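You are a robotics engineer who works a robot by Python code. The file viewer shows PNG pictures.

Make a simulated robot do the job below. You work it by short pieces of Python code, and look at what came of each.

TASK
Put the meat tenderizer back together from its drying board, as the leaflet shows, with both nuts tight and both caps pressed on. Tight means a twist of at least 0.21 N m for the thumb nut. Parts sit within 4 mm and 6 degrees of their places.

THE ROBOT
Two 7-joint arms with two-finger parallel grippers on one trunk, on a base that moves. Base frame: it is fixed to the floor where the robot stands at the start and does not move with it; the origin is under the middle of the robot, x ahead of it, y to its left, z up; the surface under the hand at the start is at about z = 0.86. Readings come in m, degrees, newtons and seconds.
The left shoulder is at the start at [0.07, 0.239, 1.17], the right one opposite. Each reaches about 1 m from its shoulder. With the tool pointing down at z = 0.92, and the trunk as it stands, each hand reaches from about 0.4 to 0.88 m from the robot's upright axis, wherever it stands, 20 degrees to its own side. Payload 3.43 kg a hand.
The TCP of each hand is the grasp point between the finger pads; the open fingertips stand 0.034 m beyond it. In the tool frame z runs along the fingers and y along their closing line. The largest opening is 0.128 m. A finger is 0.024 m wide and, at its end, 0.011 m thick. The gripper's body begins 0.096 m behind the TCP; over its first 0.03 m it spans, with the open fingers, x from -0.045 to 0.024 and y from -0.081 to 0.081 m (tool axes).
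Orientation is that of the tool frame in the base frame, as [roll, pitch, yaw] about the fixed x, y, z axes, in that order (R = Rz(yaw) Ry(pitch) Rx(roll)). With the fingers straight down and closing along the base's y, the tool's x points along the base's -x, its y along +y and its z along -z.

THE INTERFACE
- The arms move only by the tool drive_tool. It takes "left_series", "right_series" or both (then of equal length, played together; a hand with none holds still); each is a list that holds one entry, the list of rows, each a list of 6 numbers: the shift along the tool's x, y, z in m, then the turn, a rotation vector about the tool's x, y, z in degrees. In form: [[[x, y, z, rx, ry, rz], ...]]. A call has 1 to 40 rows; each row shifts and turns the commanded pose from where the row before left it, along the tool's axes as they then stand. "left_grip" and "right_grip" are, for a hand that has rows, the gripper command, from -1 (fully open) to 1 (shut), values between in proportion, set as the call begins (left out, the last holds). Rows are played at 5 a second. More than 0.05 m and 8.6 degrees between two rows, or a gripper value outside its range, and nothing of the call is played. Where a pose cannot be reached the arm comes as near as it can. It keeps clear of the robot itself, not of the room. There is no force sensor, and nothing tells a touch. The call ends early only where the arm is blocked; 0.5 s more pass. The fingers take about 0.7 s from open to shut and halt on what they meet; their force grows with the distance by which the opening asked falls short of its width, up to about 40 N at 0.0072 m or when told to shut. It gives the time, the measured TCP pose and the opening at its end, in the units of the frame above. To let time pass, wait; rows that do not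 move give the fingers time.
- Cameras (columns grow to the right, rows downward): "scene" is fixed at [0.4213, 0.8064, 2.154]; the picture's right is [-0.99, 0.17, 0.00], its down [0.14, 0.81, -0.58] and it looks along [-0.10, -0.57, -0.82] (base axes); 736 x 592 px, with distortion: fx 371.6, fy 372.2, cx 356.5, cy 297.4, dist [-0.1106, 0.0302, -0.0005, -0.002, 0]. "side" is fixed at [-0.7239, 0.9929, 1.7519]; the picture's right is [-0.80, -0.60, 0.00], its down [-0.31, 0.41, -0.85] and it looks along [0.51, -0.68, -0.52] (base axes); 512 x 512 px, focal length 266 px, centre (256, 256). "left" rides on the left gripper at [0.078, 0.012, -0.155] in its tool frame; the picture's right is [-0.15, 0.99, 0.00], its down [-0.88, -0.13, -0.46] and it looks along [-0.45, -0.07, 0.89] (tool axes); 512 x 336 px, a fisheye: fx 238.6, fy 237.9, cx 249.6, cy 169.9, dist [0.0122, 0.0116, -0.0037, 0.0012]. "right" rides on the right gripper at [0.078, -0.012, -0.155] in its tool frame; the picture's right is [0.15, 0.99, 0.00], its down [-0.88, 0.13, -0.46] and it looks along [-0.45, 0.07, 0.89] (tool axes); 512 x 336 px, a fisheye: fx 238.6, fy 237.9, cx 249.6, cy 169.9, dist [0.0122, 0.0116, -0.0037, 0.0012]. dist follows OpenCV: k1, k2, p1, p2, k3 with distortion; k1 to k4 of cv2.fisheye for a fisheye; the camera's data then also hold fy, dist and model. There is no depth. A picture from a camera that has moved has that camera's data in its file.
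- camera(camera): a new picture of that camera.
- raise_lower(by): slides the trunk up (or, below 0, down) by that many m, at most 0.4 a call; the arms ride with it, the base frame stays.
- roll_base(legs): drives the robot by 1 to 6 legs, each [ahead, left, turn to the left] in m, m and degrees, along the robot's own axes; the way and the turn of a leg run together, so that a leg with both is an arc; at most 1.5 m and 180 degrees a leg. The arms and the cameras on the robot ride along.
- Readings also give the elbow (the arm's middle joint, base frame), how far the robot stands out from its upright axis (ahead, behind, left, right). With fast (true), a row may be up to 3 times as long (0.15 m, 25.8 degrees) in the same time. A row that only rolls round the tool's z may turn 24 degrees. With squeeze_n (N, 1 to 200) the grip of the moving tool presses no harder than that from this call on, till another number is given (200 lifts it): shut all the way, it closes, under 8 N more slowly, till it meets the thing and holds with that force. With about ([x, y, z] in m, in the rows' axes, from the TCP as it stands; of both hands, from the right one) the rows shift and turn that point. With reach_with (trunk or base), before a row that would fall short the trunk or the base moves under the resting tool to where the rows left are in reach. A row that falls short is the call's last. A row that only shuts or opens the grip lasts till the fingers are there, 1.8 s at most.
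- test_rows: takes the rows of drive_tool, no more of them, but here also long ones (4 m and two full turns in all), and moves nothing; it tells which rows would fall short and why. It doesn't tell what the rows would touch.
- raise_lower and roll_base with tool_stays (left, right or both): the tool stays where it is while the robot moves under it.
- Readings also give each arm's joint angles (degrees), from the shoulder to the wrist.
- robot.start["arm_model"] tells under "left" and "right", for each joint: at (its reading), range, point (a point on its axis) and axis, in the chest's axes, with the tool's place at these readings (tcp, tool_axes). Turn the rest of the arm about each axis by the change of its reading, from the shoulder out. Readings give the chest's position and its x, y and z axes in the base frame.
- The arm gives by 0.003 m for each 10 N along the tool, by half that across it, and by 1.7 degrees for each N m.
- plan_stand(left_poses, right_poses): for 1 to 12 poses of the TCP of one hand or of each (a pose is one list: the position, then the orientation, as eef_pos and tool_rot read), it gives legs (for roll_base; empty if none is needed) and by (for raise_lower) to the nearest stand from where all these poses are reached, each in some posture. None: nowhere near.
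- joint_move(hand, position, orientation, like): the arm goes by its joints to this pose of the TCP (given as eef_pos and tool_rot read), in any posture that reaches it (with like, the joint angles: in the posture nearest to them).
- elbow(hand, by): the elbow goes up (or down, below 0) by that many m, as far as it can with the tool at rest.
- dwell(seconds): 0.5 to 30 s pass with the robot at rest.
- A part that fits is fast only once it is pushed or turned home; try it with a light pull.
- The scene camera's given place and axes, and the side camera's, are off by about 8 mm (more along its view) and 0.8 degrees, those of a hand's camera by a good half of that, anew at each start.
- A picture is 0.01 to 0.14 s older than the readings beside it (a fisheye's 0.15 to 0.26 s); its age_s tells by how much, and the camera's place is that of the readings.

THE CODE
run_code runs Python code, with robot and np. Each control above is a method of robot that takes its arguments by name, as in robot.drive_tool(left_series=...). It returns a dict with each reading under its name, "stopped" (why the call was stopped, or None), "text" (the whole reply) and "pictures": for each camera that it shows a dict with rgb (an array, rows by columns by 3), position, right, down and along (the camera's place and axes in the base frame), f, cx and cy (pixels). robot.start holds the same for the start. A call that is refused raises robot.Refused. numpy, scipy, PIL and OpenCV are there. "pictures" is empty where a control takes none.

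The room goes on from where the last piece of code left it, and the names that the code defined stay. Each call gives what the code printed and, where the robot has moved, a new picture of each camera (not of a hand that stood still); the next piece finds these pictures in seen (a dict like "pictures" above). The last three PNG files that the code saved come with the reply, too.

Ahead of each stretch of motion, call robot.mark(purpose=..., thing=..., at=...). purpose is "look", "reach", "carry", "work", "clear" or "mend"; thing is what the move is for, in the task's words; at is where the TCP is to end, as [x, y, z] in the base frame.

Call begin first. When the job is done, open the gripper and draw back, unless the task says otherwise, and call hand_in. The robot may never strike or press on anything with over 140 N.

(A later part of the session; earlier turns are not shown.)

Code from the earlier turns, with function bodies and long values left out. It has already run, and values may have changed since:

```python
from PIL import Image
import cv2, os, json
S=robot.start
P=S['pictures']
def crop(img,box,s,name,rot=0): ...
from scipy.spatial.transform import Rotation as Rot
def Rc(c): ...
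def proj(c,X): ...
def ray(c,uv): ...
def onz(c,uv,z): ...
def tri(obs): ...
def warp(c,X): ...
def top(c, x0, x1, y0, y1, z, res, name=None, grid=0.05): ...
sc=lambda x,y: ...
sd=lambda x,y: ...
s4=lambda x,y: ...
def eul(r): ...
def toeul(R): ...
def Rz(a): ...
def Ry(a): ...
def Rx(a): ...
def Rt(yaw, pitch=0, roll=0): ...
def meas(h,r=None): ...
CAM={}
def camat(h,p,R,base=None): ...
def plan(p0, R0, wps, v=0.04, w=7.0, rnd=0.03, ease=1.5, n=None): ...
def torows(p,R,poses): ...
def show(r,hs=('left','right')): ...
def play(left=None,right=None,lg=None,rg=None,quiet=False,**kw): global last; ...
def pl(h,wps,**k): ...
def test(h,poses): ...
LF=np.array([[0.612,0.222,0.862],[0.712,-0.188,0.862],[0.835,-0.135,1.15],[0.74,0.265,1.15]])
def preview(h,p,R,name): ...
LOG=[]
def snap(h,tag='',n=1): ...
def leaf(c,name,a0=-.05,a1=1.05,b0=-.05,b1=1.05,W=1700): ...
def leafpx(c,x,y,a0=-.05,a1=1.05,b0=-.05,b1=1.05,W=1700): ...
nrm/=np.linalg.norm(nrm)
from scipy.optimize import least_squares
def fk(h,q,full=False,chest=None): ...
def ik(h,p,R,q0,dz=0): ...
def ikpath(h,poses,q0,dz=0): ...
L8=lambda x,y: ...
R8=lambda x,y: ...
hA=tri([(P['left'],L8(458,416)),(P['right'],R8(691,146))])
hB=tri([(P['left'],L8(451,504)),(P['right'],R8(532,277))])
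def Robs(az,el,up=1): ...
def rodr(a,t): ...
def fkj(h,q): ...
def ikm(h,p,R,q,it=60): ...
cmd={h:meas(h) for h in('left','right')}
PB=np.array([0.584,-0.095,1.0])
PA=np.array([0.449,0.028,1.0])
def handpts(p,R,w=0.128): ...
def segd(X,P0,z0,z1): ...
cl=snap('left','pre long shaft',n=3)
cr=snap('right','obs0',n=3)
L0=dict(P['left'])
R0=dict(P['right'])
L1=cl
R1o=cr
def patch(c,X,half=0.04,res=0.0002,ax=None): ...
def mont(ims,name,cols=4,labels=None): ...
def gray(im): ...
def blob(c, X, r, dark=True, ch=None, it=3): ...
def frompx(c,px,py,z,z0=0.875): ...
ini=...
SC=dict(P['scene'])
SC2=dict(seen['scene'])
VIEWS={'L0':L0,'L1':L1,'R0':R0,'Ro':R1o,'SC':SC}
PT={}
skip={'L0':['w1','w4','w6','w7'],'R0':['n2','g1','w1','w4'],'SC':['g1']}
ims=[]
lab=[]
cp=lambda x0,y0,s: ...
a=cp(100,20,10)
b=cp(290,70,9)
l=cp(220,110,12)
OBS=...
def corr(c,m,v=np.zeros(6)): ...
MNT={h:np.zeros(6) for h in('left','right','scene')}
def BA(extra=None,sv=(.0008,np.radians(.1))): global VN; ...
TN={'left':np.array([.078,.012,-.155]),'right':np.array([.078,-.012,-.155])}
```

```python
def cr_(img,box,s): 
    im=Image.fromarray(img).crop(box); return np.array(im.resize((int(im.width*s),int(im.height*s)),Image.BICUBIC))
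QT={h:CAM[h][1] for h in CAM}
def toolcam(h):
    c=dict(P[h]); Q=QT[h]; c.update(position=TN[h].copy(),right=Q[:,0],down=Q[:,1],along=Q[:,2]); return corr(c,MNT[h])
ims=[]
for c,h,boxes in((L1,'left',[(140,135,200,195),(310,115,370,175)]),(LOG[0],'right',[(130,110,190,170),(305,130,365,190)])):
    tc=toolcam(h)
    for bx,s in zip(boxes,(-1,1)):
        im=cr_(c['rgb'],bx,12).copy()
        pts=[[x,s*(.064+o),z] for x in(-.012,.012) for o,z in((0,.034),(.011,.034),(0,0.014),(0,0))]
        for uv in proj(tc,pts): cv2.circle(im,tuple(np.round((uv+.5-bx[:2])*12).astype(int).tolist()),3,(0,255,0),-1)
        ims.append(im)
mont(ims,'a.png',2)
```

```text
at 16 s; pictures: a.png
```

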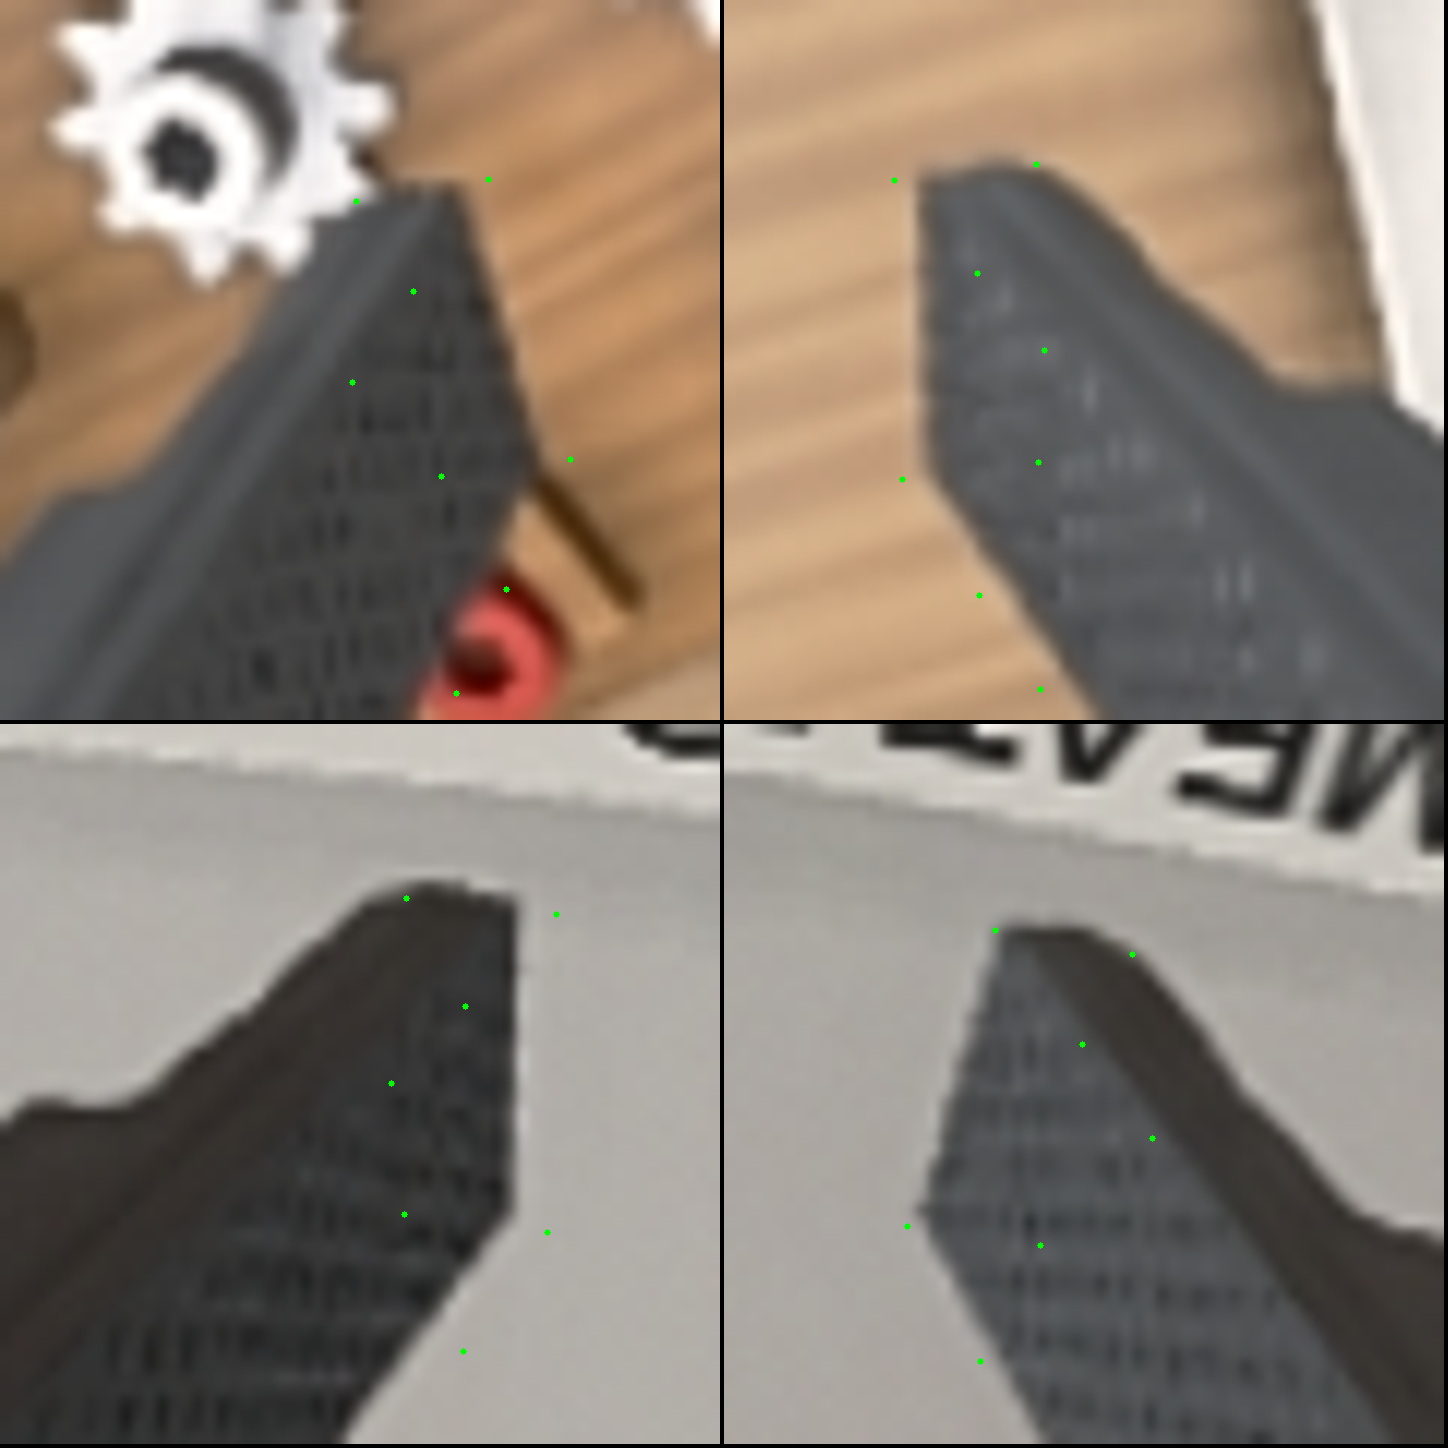

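```python
FT={'left':[(-1,1,cp(140,135,12)(460,187)),(-1,-1,cp(140,135,12)(540,468)),(1,1,cp(310,115,12)(193,175)),(1,-1,cp(310,115,12)(204,470))],
    'right':[(-1,1,cp(130,110,12)(517,173)),(-1,-1,cp(130,110,12)(513,488)),(1,1,cp(305,130,12)(279,198)),(1,-1,cp(305,130,12)(193,486))]}
for h in QT:
    cs=[c for c in [L0,R0]+LOG if c['h']==h]; QT[h]=Rot.from_matrix([c['tR'].T@Rc(c) for c in cs]).mean().as_matrix()
def tcam(h,m):
    c=dict(P[h]); Q=QT[h]; c.update(position=TN[h].copy(),right=Q[:,0],down=Q[:,1],along=Q[:,2]); return corr(c,m)
def ftres(m,g): return np.concatenate([(proj(tcam(h,m[h]),[[sx*.012,sy*g,.034] for sy,sx,_ in FT[h]])-np.array([u for _,_,u in FT[h]])).ravel() for h in FT])
for g in(.064,.065,.066,.0665):
    BA(extra=lambda m,vn,Z:ftres(m,g)/0.35); print('g',g,np.round(ftres(MNT,g),1),PT['hA'],PT['w1'],PT['sL'])
```

```text
left [-1.8 -1.4  1.7] [-0.27 -0.11 -0.02]
right [ 1.3  2.2 12.1] [-0.1  -0.32 -0.16]
scene [-3.1 -0.5  6.5] [ 0.36 -0.99 -0.61]
L0 [ 0.1  0.5 -1. ] [-0.03  0.01 -0.05] rms 0.15 max 0.56
L1 [-0.1  0.3  0.1] [-0.04 -0.01 -0.03] rms 0.05 max 0.12
R0 [ 0.  -0.2  0. ] [ 0.05 -0.04 -0.01] rms 0.06 max 0.14
Ro [-0.3  0.8  0.3] [-0.07  0.   -0.02] rms 0.1 max 0.22
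SC [-0.  -0.   0.1] [ 0.01 -0.02 -0.01] rms 0.08 max 0.27
g 0.064 [-0.  -0.6  0.4 -0.1  0.  -0.1 -0.4  1.   0.2 -0.5 -0.   0.4  0.1 -0.6
 -0.2  0.7] [ 0.50516357 -0.01946007  0.88492554] [0.4870666  0.64748446 0.89108766] [0.53652927 0.67160189 1.04555981]
left [-1.9 -1.1 -1.2] [-0.25 -0.1   0.03]
right [1.3 2.5 9.2] [-0.08 -0.31 -0.15]
scene [-2.3 -2.4  3.1] [ 0.35 -0.97 -0.59]
L0 [-0.   0.2 -0.9] [-0.01  0.01 -0.06] rms 0.15 max 0.52
L1 [0.1 0.3 0.2] [-0.04  0.   -0.03] rms 0.05 max 0.12
R0 [-0.4 -0.3  0.1] [ 0.05 -0.09 -0.02] rms 0.06 max 0.14
Ro [-0.3  0.3  0.5] [-0.04  0.02 -0.01] rms 0.1 max 0.22
SC [-0. -0.  0.] [ 0.01 -0.02 -0.01] rms 0.08 max 0.28
g 0.065 [-0.1 -0.4  0.2 -0.2  0.1 -0.  -0.3  0.7  0.2 -0.3 -0.1  0.3  0.1 -0.4
 -0.1  0.5] [ 0.50394584 -0.0204571   0.88613072] [0.48617259 0.64792759 0.89264327] [0.53568736 0.67196929 1.04777751]
left [-2.  -0.8 -4.1] [-0.23 -0.07  0.07]
right [1.2 2.9 6.4] [-0.05 -0.29 -0.13]
scene [-1.5 -4.4 -0.3] [ 0.34 -0.94 -0.57]
L0 [-0.1 -0.1 -0.8] [ 0.01  0.01 -0.05] rms 0.14 max 0.48
L1 [0.3 0.2 0.3] [-0.05  0.01 -0.03] rms 0.06 max 0.13
R0 [-0.7 -0.3  0.1] [ 0.04 -0.16 -0.03] rms 0.06 max 0.13
Ro [-0.3 -0.1  0.6] [-0.01  0.03  0.01] rms 0.11 max 0.23
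SC [-0. -0. -0.] [ 0.01 -0.02 -0.01] rms 0.08 max 0.29
g 0.066 [-0.1 -0.2  0.1 -0.3  0.1  0.  -0.2  0.5  0.1 -0.  -0.1  0.1  0.1 -0.3
  0.   0.3] [ 0.50273823 -0.02153139  0.88726437] [0.48532612 0.64837102 0.89413963] [0.5348973  0.67233082 1.04996413]
left [-2.1 -0.6 -5.5] [-0.22 -0.06  0.09]
right [1.1 3.1 4.9] [-0.04 -0.27 -0.13]
scene [-1.1 -5.4 -2.1] [ 0.33 -0.93 -0.56]
L0 [-0.2 -0.2 -0.8] [ 0.02  0.01 -0.05] rms 0.14 max 0.45
L1 [0.3 0.2 0.4] [-0.05  0.01 -0.02] rms 0.06 max 0.13
R0 [-1.  -0.3  0.1] [ 0.04 -0.19 -0.03] rms 0.06 max 0.13
Ro [-0.3 -0.3  0.7] [0.   0.03 0.02] rms 0.11 max 0.23
SC [-0. -0. -0.] [ 0.01 -0.02 -0.01] rms 0.08 max 0.3
g 0.0665 [-0.1 -0.1  0.1 -0.4  0.2  0.1 -0.2  0.3  0.1  0.1 -0.1  0.   0.1 -0.2
  0.1  0.2] [ 0.50213558 -0.02209151  0.88783062] [0.48490952 0.64859057 0.89488022] [0.53451398 0.67251098 1.05104646]
at 16 s; pictures: none, as the robot has not moved
```

```python
BA(extra=lambda m,vn,Z:ftres(m,.066)/0.35)
def cam(c): return corr(c,MNT[c['h']])
def vtool(c):
    # tool pose that goes with the picture's reported camera place
    R=Rc(c)@QT[c['h']].T; return c['position']-R@TN[c['h']],R
G=lambda w:1-w/0.064
ROc=corr(R1o,MNT['right'],VN['Ro'])
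def rcam(c):
    d=dict(ROc); d['rgb']=c['rgb']; return d
print('sockets',onz(cam(L1),l(641,217),.897),onz(cam(L1),l(302,405),.897))
print(tri([(cam(L1),l(641,217)),(ROc,cp(100,20,10)(204,665))]),tri([(cam(L1),l(302,405)),(ROc,cp(100,20,10)(291,678))]))
def sync(h='left'): cmd[h]=meas(h)
sync()
g=np.array([PT['sL'][0],PT['sL'][1],1.037])
robot.mark(purpose='reach',thing='long shaft',at=list(g))
r=play(left=pl('left',[(g+[0,0,0.065],Rt(0)),(g,Rt(0))],v=0.025),lg=G(0.036))
cl=snap('left','at long shaft',n=3)
crop(cl['rgb'],(205,105,305,205),10,'a.png')
print(vtool(cl)[0])
```

```text
left [-2.  -0.8 -4.1] [-0.23 -0.07  0.07]
right [1.2 2.9 6.4] [-0.05 -0.29 -0.13]
scene [-1.5 -4.4 -0.3] [ 0.34 -0.94 -0.57]
L0 [-0.1 -0.1 -0.8] [ 0.01  0.01 -0.05] rms 0.14 max 0.48
L1 [0.3 0.2 0.3] [-0.05  0.01 -0.03] rms 0.06 max 0.13
R0 [-0.7 -0.3  0.1] [ 0.04 -0.16 -0.03] rms 0.06 max 0.13
Ro [-0.3 -0.1  0.6] [-0.01  0.03  0.01] rms 0.11 max 0.23
SC [-0. -0. -0.] [ 0.01 -0.02 -0.01] rms 0.08 max 0.29
sockets [0.53019569 0.67244093 0.897     ] [0.55099466 0.621972   0.897     ]
(array([0.53381994, 0.67252088, 0.89104635]), [array([-0.,  1.]), array([-0.4,  0.2])]) (array([0.55466852, 0.62122021, 0.89180925]), [array([-0.,  1.]), array([-0.4,  0.2])])
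left t 18.0 p [0.5344 0.6712 1.036 ] err mm [-0.5 -1.1 -1. ] rot err [ 0.1 -0.3 -0.1] w 0.0356 q [34.5, 67.4, -27.2, 77.4, 69.8, -94.5, -1.9]
[0.53646934 0.67170884 1.0353542 ]
at 18 s; pictures: scene, left, side, a.png
```

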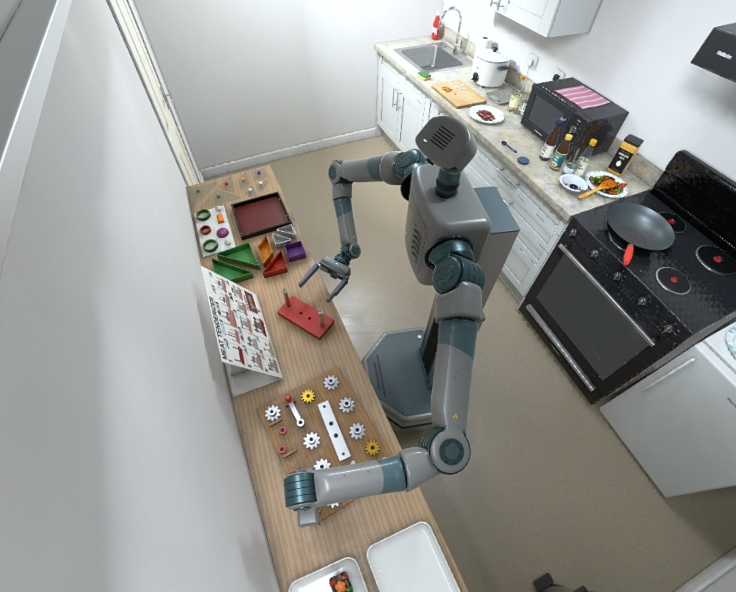

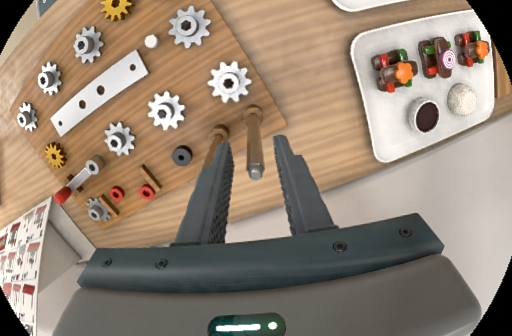

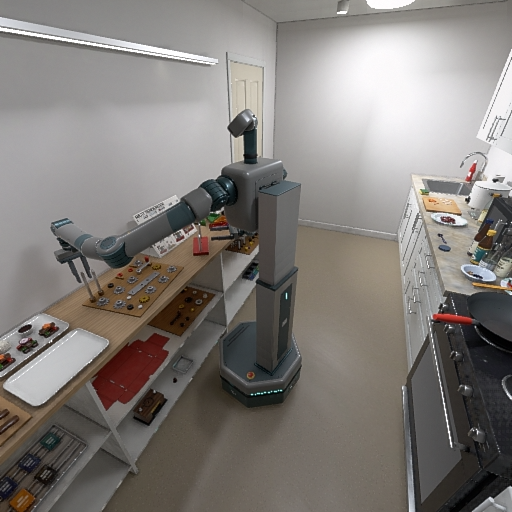

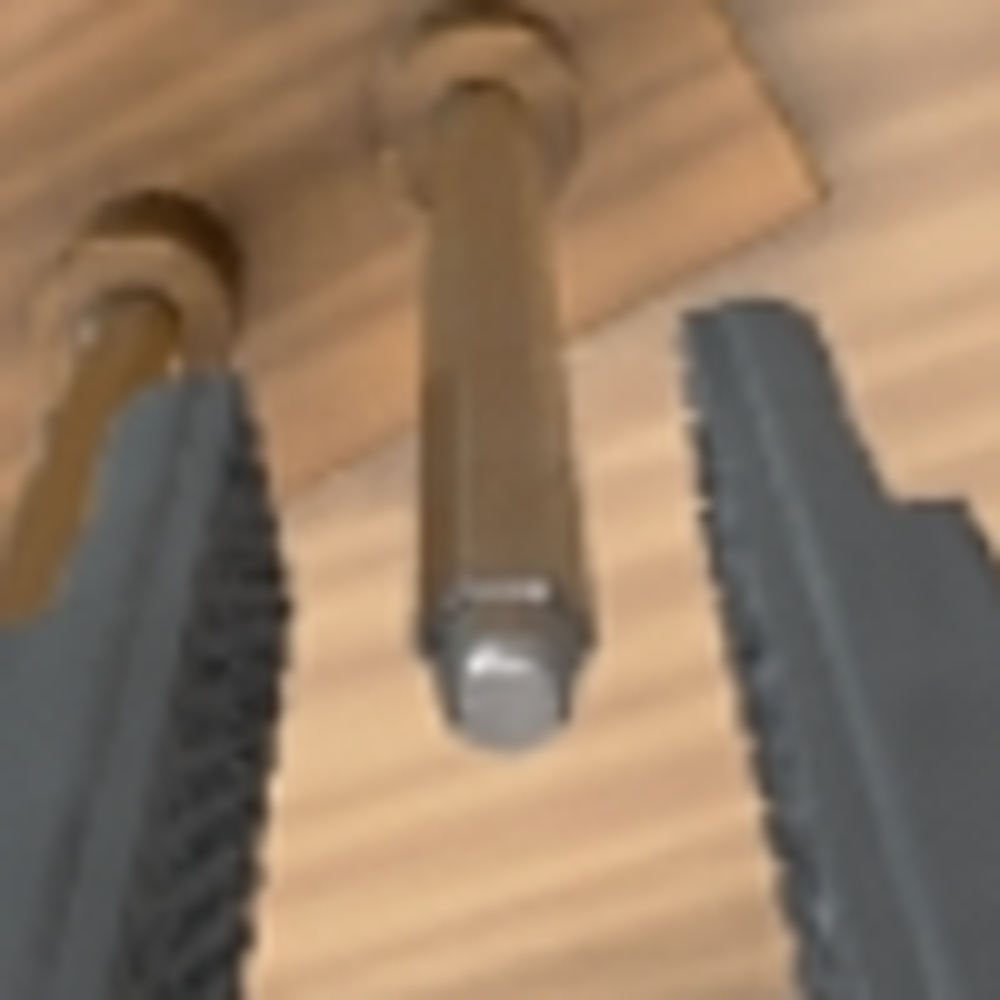

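```python
def addview(name,c,keys,extra=[],showit=False):
    VIEWS[name]=c; cc=cam(c); ims=[]
    for k in keys:
        r={'w':.006,'n':.004,'g':.006,'c':.006,'h':.0065,'b':.0065 if k in('b2','b3') else .004}[k[0]]
        uv,Y=blob(cc,PT[k],r,it=4,ch=0 if k[0]=='h' else None)
        if np.linalg.norm(Y-PT[k])<.004: OBS.append((name,k,uv))
        else: print('skip',k,Y-PT[k])
    for k,uv in extra: OBS.append((name,k,uv))
addview('L2',cl,['w1','w2','w3','w4','w5','w6','w7','b1','b2','b3','b4','n1','g2','ck'],[('sL',cp(205,105,10)(507,700))])
def BA2(): 
    global ROc
    BA(extra=lambda m,vn,Z:ftres(m,.066)/0.35); ROc=corr(R1o,MNT['right'],VN['Ro'])
BA2()
def vt(cc,h='left'):
    # tool pose from a corrected camera
    t=tcam(h,MNT[h]); R=Rc(cc)@Rc(t).T; return cc['position']-R@t['position'],R
cc=corr(cl,MNT['left'],VN['L2']); p,R=vt(cc); print('tool',p,'reading',meas('left')[0],'tip',PT['sL'],R.T@(PT['sL']-p))
im=patch(cc,PT['sL']-[0,0,.010],.012,.00003); Image.fromarray(im).save('a.png')
```

```text
skip w3 [-0.00066646  0.00475285  0.        ]
skip w5 [0.00186807 0.00473813 0.        ]
skip w6 [0.00161406 0.00642491 0.        ]
skip w7 [0.00059258 0.00855136 0.        ]
skip b2 [0.0006017  0.00461307 0.        ]
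skip b3 [0.0003705  0.00561334 0.        ]
skip b4 [0.00046939 0.00692198 0.        ]
skip g2 [-0.00069401  0.00821593  0.        ]
skip ck [-0.00133669  0.00621704  0.        ]
left [-1.7 -0.6 -4.2] [-0.17 -0.15  0.03]
right [1.3 2.7 6.4] [-0.1  -0.31 -0.15]
scene [-2.1 -2.7 -0.9] [ 0.4  -0.92 -0.61]
L0 [ 0.1 -0.3 -0.5] [ 0.03  0.05 -0.06] rms 0.14 max 0.43
L1 [ 0.6 -0.1  1.1] [-0.04  0.04 -0.03] rms 0.08 max 0.23
R0 [-0.7 -0.4  0.2] [ 0.05 -0.15 -0.04] rms 0.06 max 0.14
Ro [-0.3  0.2  0.6] [-0.03  0.03  0.01] rms 0.1 max 0.22
SC [-0. -0. -0.] [ 0.01 -0.02 -0.01] rms 0.08 max 0.33
L2 [-0.5  0.8 -2.1] [-0.03 -0.08 -0.01] rms 0.08 max 0.19
tool [0.53623036 0.67101028 1.03764742] reading [0.5344 0.6712 1.036 ] tip [0.53494346 0.67287696 1.04894483] [ 0.00127201  0.0018778  -0.01129725]
at 18 s; pictures: a.png
```

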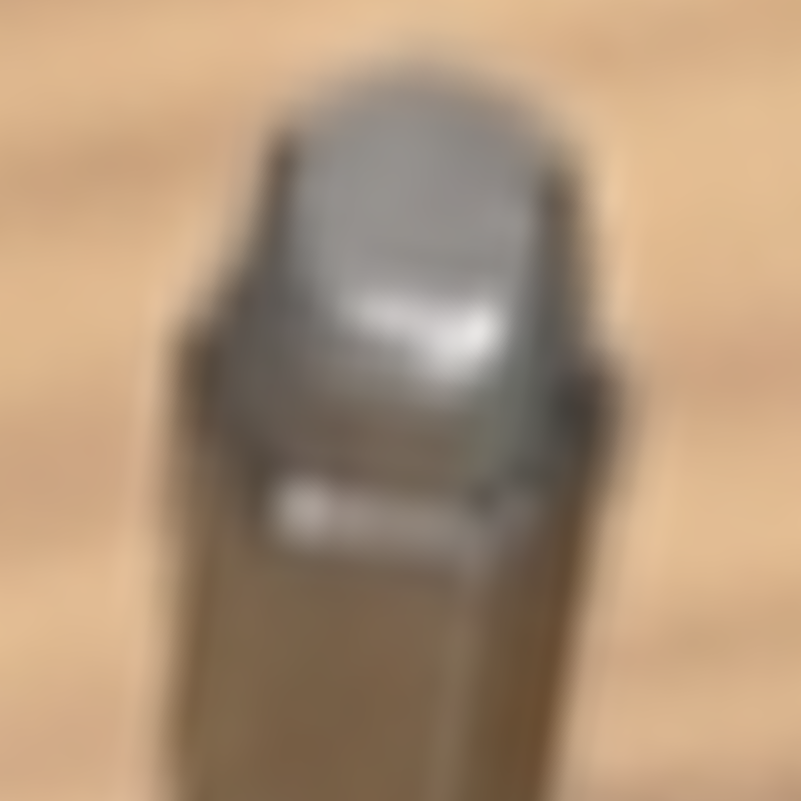

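```python
def rel(d=(0,0,0),yaw=0,h='left'):
    p,R=cmd[h]; return (p+np.array(d,float),Rz(yaw)@R)
def hold(n=1,h='left'): return [cmd[h]]*n
r=play(left=pl('left',[rel((-.0013,.0019,0),-38)]),lg=G(0.024))
r=play(left=hold(1),lg=1)
c2=snap('left','long shaft gripped')
robot.mark(purpose='carry',thing='long shaft',at=[0.503,-0.021,1.06])
r=play(left=pl('left',[rel((0,0,0.04))],v=0.015))
cl3=snap('left','long shaft lifted',n=2);cr=snap('right','')
mont([cr_(c2['rgb'],(205,85,305,205),7),cr_(cl3['rgb'],(205,85,305,205),7)],'a.png')
crop(cr['rgb'],(90,0,160,110),8,'b.png')
yawP=np.degrees(np.arctan2(*(PT['pBs']-PT['pAs'])[[1,0]])); print(yawP)
```

```text
left t 19.8 p [0.5339 0.6741 1.0368] err mm [ 0.3 -0.1 -0.2] rot err [-0.  -0.2 -0.4] w 0.0237 q [35.8, 68.6, -30.1, 77.0, 71.6, -93.0, -40.1]
left t 20.3 p [0.5338 0.6738 1.037 ] err mm [ 0.2 -0.4  0. ] rot err [ 0.1 -0.2 -0.4] w 0.0113 q [35.8, 68.6, -30.2, 77.2, 71.5, -93.0, -40.0]
left t 21.8 p [0.5333 0.6748 1.0755] err mm [-0.3  0.6 -1.5] rot err [-0.1 -0.2 -0.4] w 0.0113 q [39.0, 69.8, -29.4, 78.6, 72.4, -97.4, -39.5]
-42.57301092783676
at 22 s; pictures: scene, left, side, a.png, b.png
```

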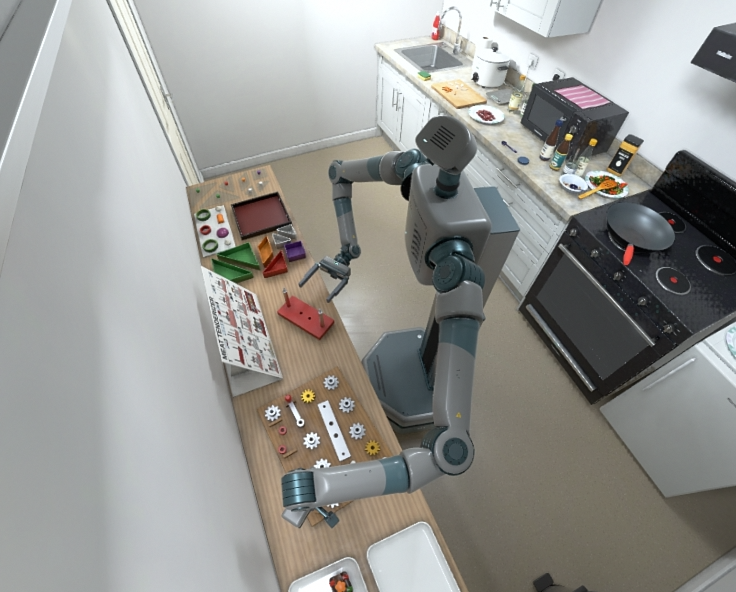

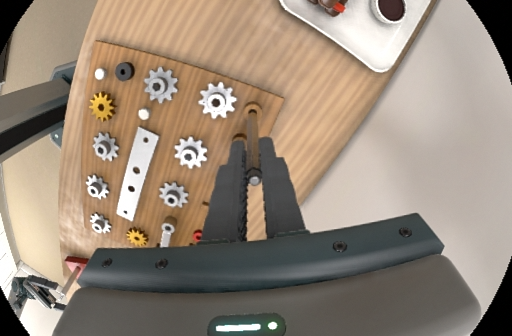

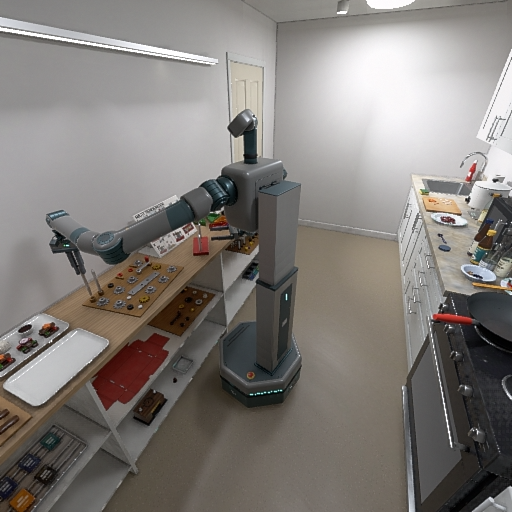

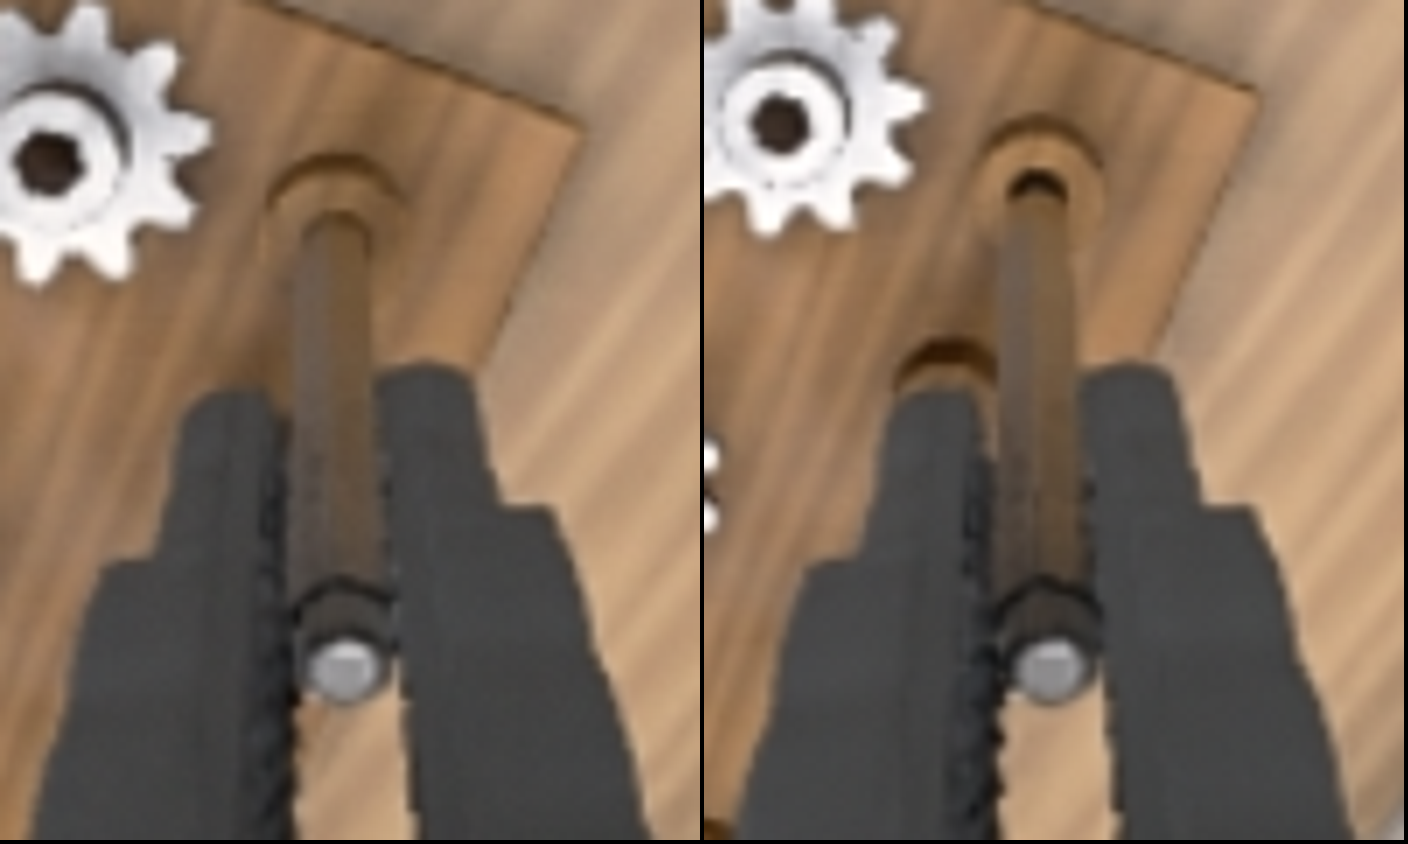

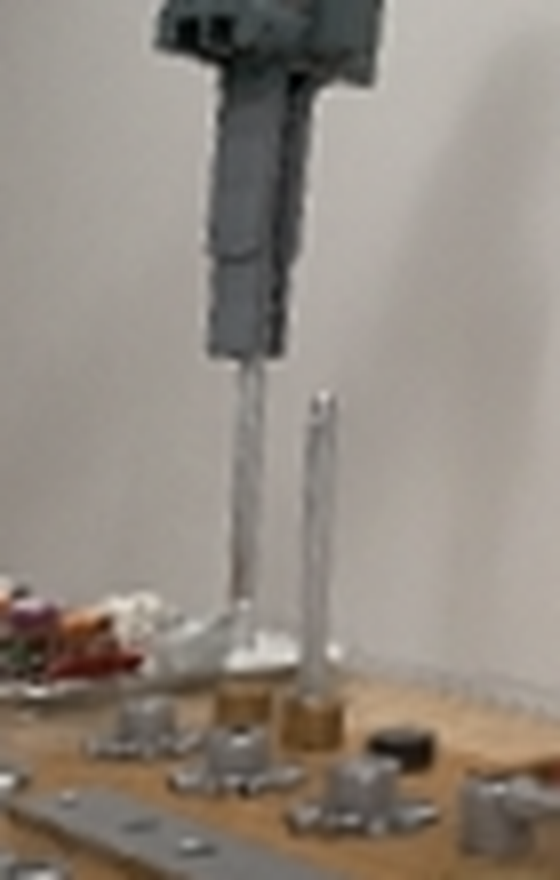

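```python
uu=PT['pBs']-PT['pAs'];uu[2]=0;uu/=np.linalg.norm(uu);dd=np.array([-uu[1],uu[0],0]);ZZ=np.array([0,0,1.])
RP=Rt(yawP)
sync()
t=PT['hA'].copy();t[2]=1.07
ps=pl('left',[([0.47,0.64,1.11],Rt(-39)),([0.52,0.15,1.11],RP),(t+dd*0.02+[0,0,0.02],RP),(t,RP)],v=0.042)
test('left',ps); 
r=play(left=ps)
cl=snap('left','shaft over A',n=2);cr=snap('right','',n=2)
def side(c,X=None,hu=0.06,z0=0.87,z1=1.07,res=0.0002,name=None,marks=True):
    # picture of the upright plane through the shafts, as the right camera sees it
    X=np.array((PT['hA']+PT['hB'])/2 if X is None else X,float);X[2]=0
    us=np.arange(-hu,hu+1e-9,res);zs=np.arange(z1,z0-1e-9,-res)
    im=warp(rcam(c),X+us[None,:,None]*uu+zs[:,None,None]*ZZ).copy()
    if marks:
        for z in np.arange(np.ceil(z0*100)/100,z1,0.01):
            r=int(round((z1-z)/res)); cv2.line(im,(0,r),(8,r),(0,0,255),1); cv2.putText(im,'%.2f'%z,(10,r+4),0,0.35,(0,0,255),1)
        for k in('hA','hB','pAs','pBs'):
            x=int(round(((PT[k]-X)@uu+hu)/res))
            for y in range(0,im.shape[0],20): cv2.line(im,(x,y),(x,y+3),(0,255,0),1)
    if name: Image.fromarray(im).save(name)
    return im
side(cr,name='a.png',z0=.86,z1=1.08)
crop(cl['rgb'],(215,70,295,190),9,'b.png')
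```

```text
every row is in reach
left t 27.0 p [ 0.5054 -0.0227  1.0702] err mm [ 2.5 -1.1  0.2] rot err [0.2 0.1 0.6] w 0.0113 q [74.1, 14.3, -83.5, 107.5, 75.9, -97.0, 49.4]
at 27 s; pictures: scene, right, left, side, a.png, b.png
```

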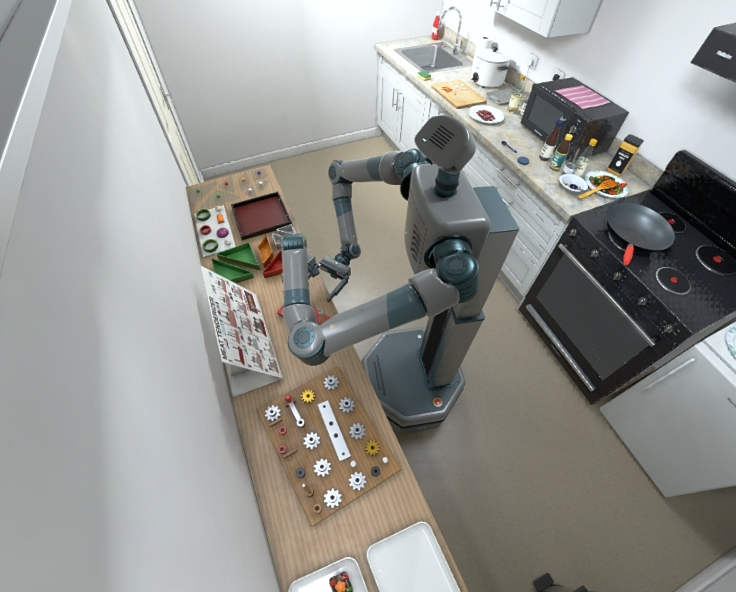

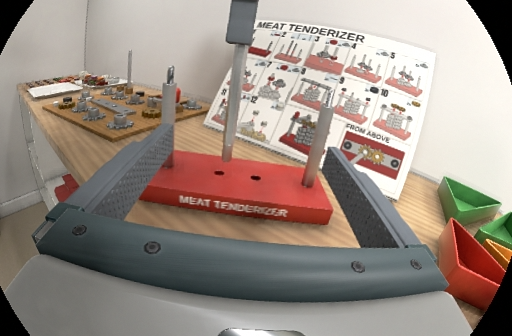

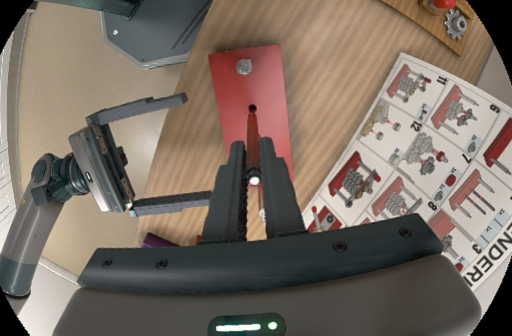

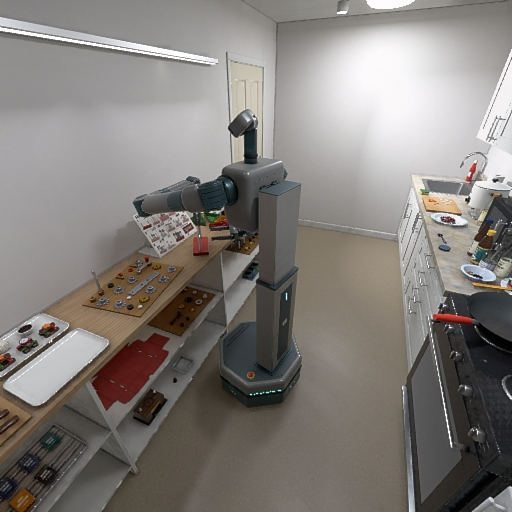

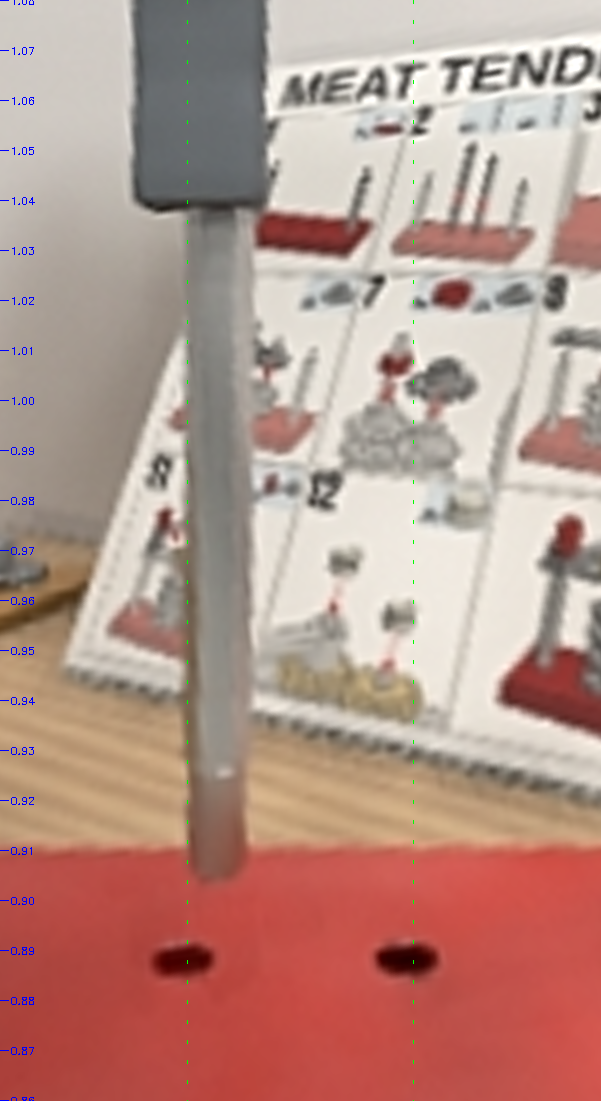

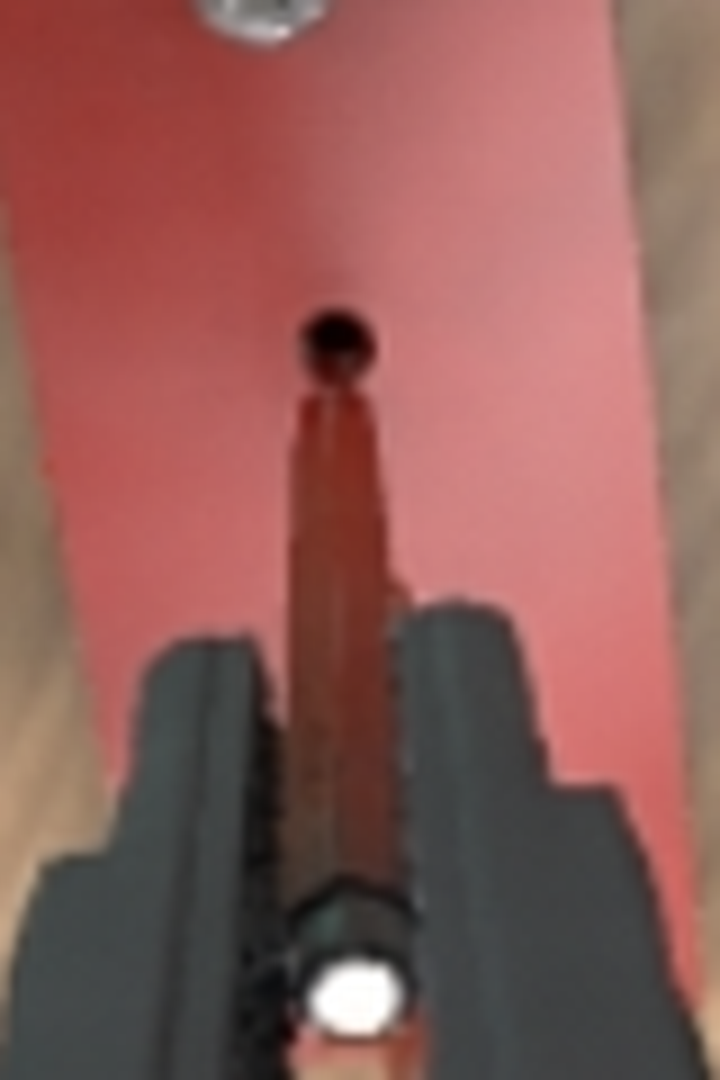

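```python
def onplane(c,uv,X0,n):
    d=ray(c,uv); t=((np.array(X0)-c['position'])@n)/(d@n); return c['position']+d*t[...,None]
def match(ref,cur,uv,h=7,s=4):
    # sub-pixel shift of a patch between two pictures
    a=gray(ref);b=gray(cur);K=4
    T=cv2.resize(cv2.getRectSubPix(a,(2*h+1,2*h+1),tuple(map(float,uv))),None,fx=K,fy=K,interpolation=cv2.INTER_CUBIC)
    I=cv2.resize(cv2.getRectSubPix(b,(2*(h+s)+1,2*(h+s)+1),tuple(map(float,uv))),None,fx=K,fy=K,interpolation=cv2.INTER_CUBIC)
    m=cv2.matchTemplate(I,T,cv2.TM_CCOEFF_NORMED);i,j=np.unravel_index(m.argmax(),m.shape)
    if min(i,j)==0 or i==m.shape[0]-1 or j==m.shape[1]-1: return uv,0
    dx=(m[i,j-1]-m[i,j+1])/(2*(m[i,j-1]-2*m[i,j]+m[i,j+1]));dy=(m[i-1,j]-m[i+1,j])/(2*(m[i-1,j]-2*m[i,j]+m[i+1,j]))
    return np.array(uv)+np.array([j+dx,i+dy])/K-s,m[i,j]
def rfeat():
    M=(PT['hA']+PT['hB'])/2; f=[]
    for uv in[(187,202),(207,205),(230,209),(255,212),(280,214),(329,213),(326,223)]: f.append((uv,onplane(ROc,np.array(uv,float),M-dd*.05,dd),'b'))
    for uv in[(311,186),(170,167)]: f.append((uv,onplane(ROc,np.array(uv,float),M,dd),'b'))
    for uv in[(262,26),(300,30),(330,34),(360,40),(405,72),(385,133),(350,147),(395,167),(405,122),(372,158),(378,90)]: f.append((uv,onplane(ROc,np.array(uv,float),LF[0],nrm),'l'))
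    return f
def rcam(c,verbose=False):
    if 'reg' in c and not verbose: return c['reg']
    ob=[(X,)+match(R1o['rgb'],c['rgb'],uv)+(k,) for uv,X,k in rfeat()]; ob=[o for o in ob if o[2]>0.9]
    X=np.array([o[0] for o in ob]);U=np.array([o[1] for o in ob])
    f=lambda v:np.r_[((proj(corr(ROc,v),X)-U)/.1).ravel(),v[:3]/.001,v[3:]/np.radians(.2)]
    s=least_squares(f,np.zeros(6),loss='soft_l1',x_scale=1e-3); d=corr(ROc,s.x); d['rgb']=c['rgb']; e=proj(d,X)-U
    if verbose or np.abs(e).max()>0.5 or len(ob)<10: print('right reg',len(ob),np.round(s.x[:3]*1e3,1),np.round(np.degrees(s.x[3:]),2),'max res',np.round(np.abs(e).max(),2))
    c['reg']=d; return d
rcam(cr,True)
allb=['w1','w2','w3','w4','w5','w6','w7','b1','b2','b3','b4','n1','n2','g1','g2','ck']
def addview(name,c,keys,extra=[],gate=.004):
    global OBS
    OBS=[o for o in OBS if o[0]!=name]
    VIEWS[name]=c; cc=corr(c,MNT[c['h']],VN.get(name,np.zeros(6))); sk=[]
    for k in keys:
        r={'w':.006,'n':.004,'g':.006,'c':.006,'h':.0065,'b':.0065 if k in('b2','b3') else .004}[k[0]]
        uv,Y=blob(cc,PT[k],r,it=4,ch=0 if k[0]=='h' else None)
        if np.linalg.norm(Y-PT[k])<gate: OBS.append((name,k,uv))
        else: sk.append(k)
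    for k,uv in extra: OBS.append((name,k,uv))
    if sk: print(name,'skipped',sk)
addview('L2',VIEWS['L2'],['w1','w2','w3','w4','w5','w6','w7','b1','b2','b3','b4','n1','g2','ck'],[('sL',cp(205,105,10)(507,700))],gate=.006)
addview('L3',cl3,['w1','w2','w3','w4','w5','w6','w7','b1','b2','b3','b4','n2','g1','g2'],gate=.006)
addview('L3a',c2,['w1','w2','w3','w4','w5','w6','w7','b1','b2','b3','b4','n2','g1','g2'],gate=.006)
crop(cl['rgb'],(200,35,300,125),12,'a.png'); crop(cr['rgb'],(205,0,275,60),14,'b.png'); crop(cr['rgb'],(200,130,270,190),14,'c.png')
```

```text
right reg 19 [ 0.7  1.4 -1.8] [ 0.03 -0.01  0.08] max res 0.44
L3a skipped ['g2']
at 27 s; pictures: a.png, b.png, c.png
```

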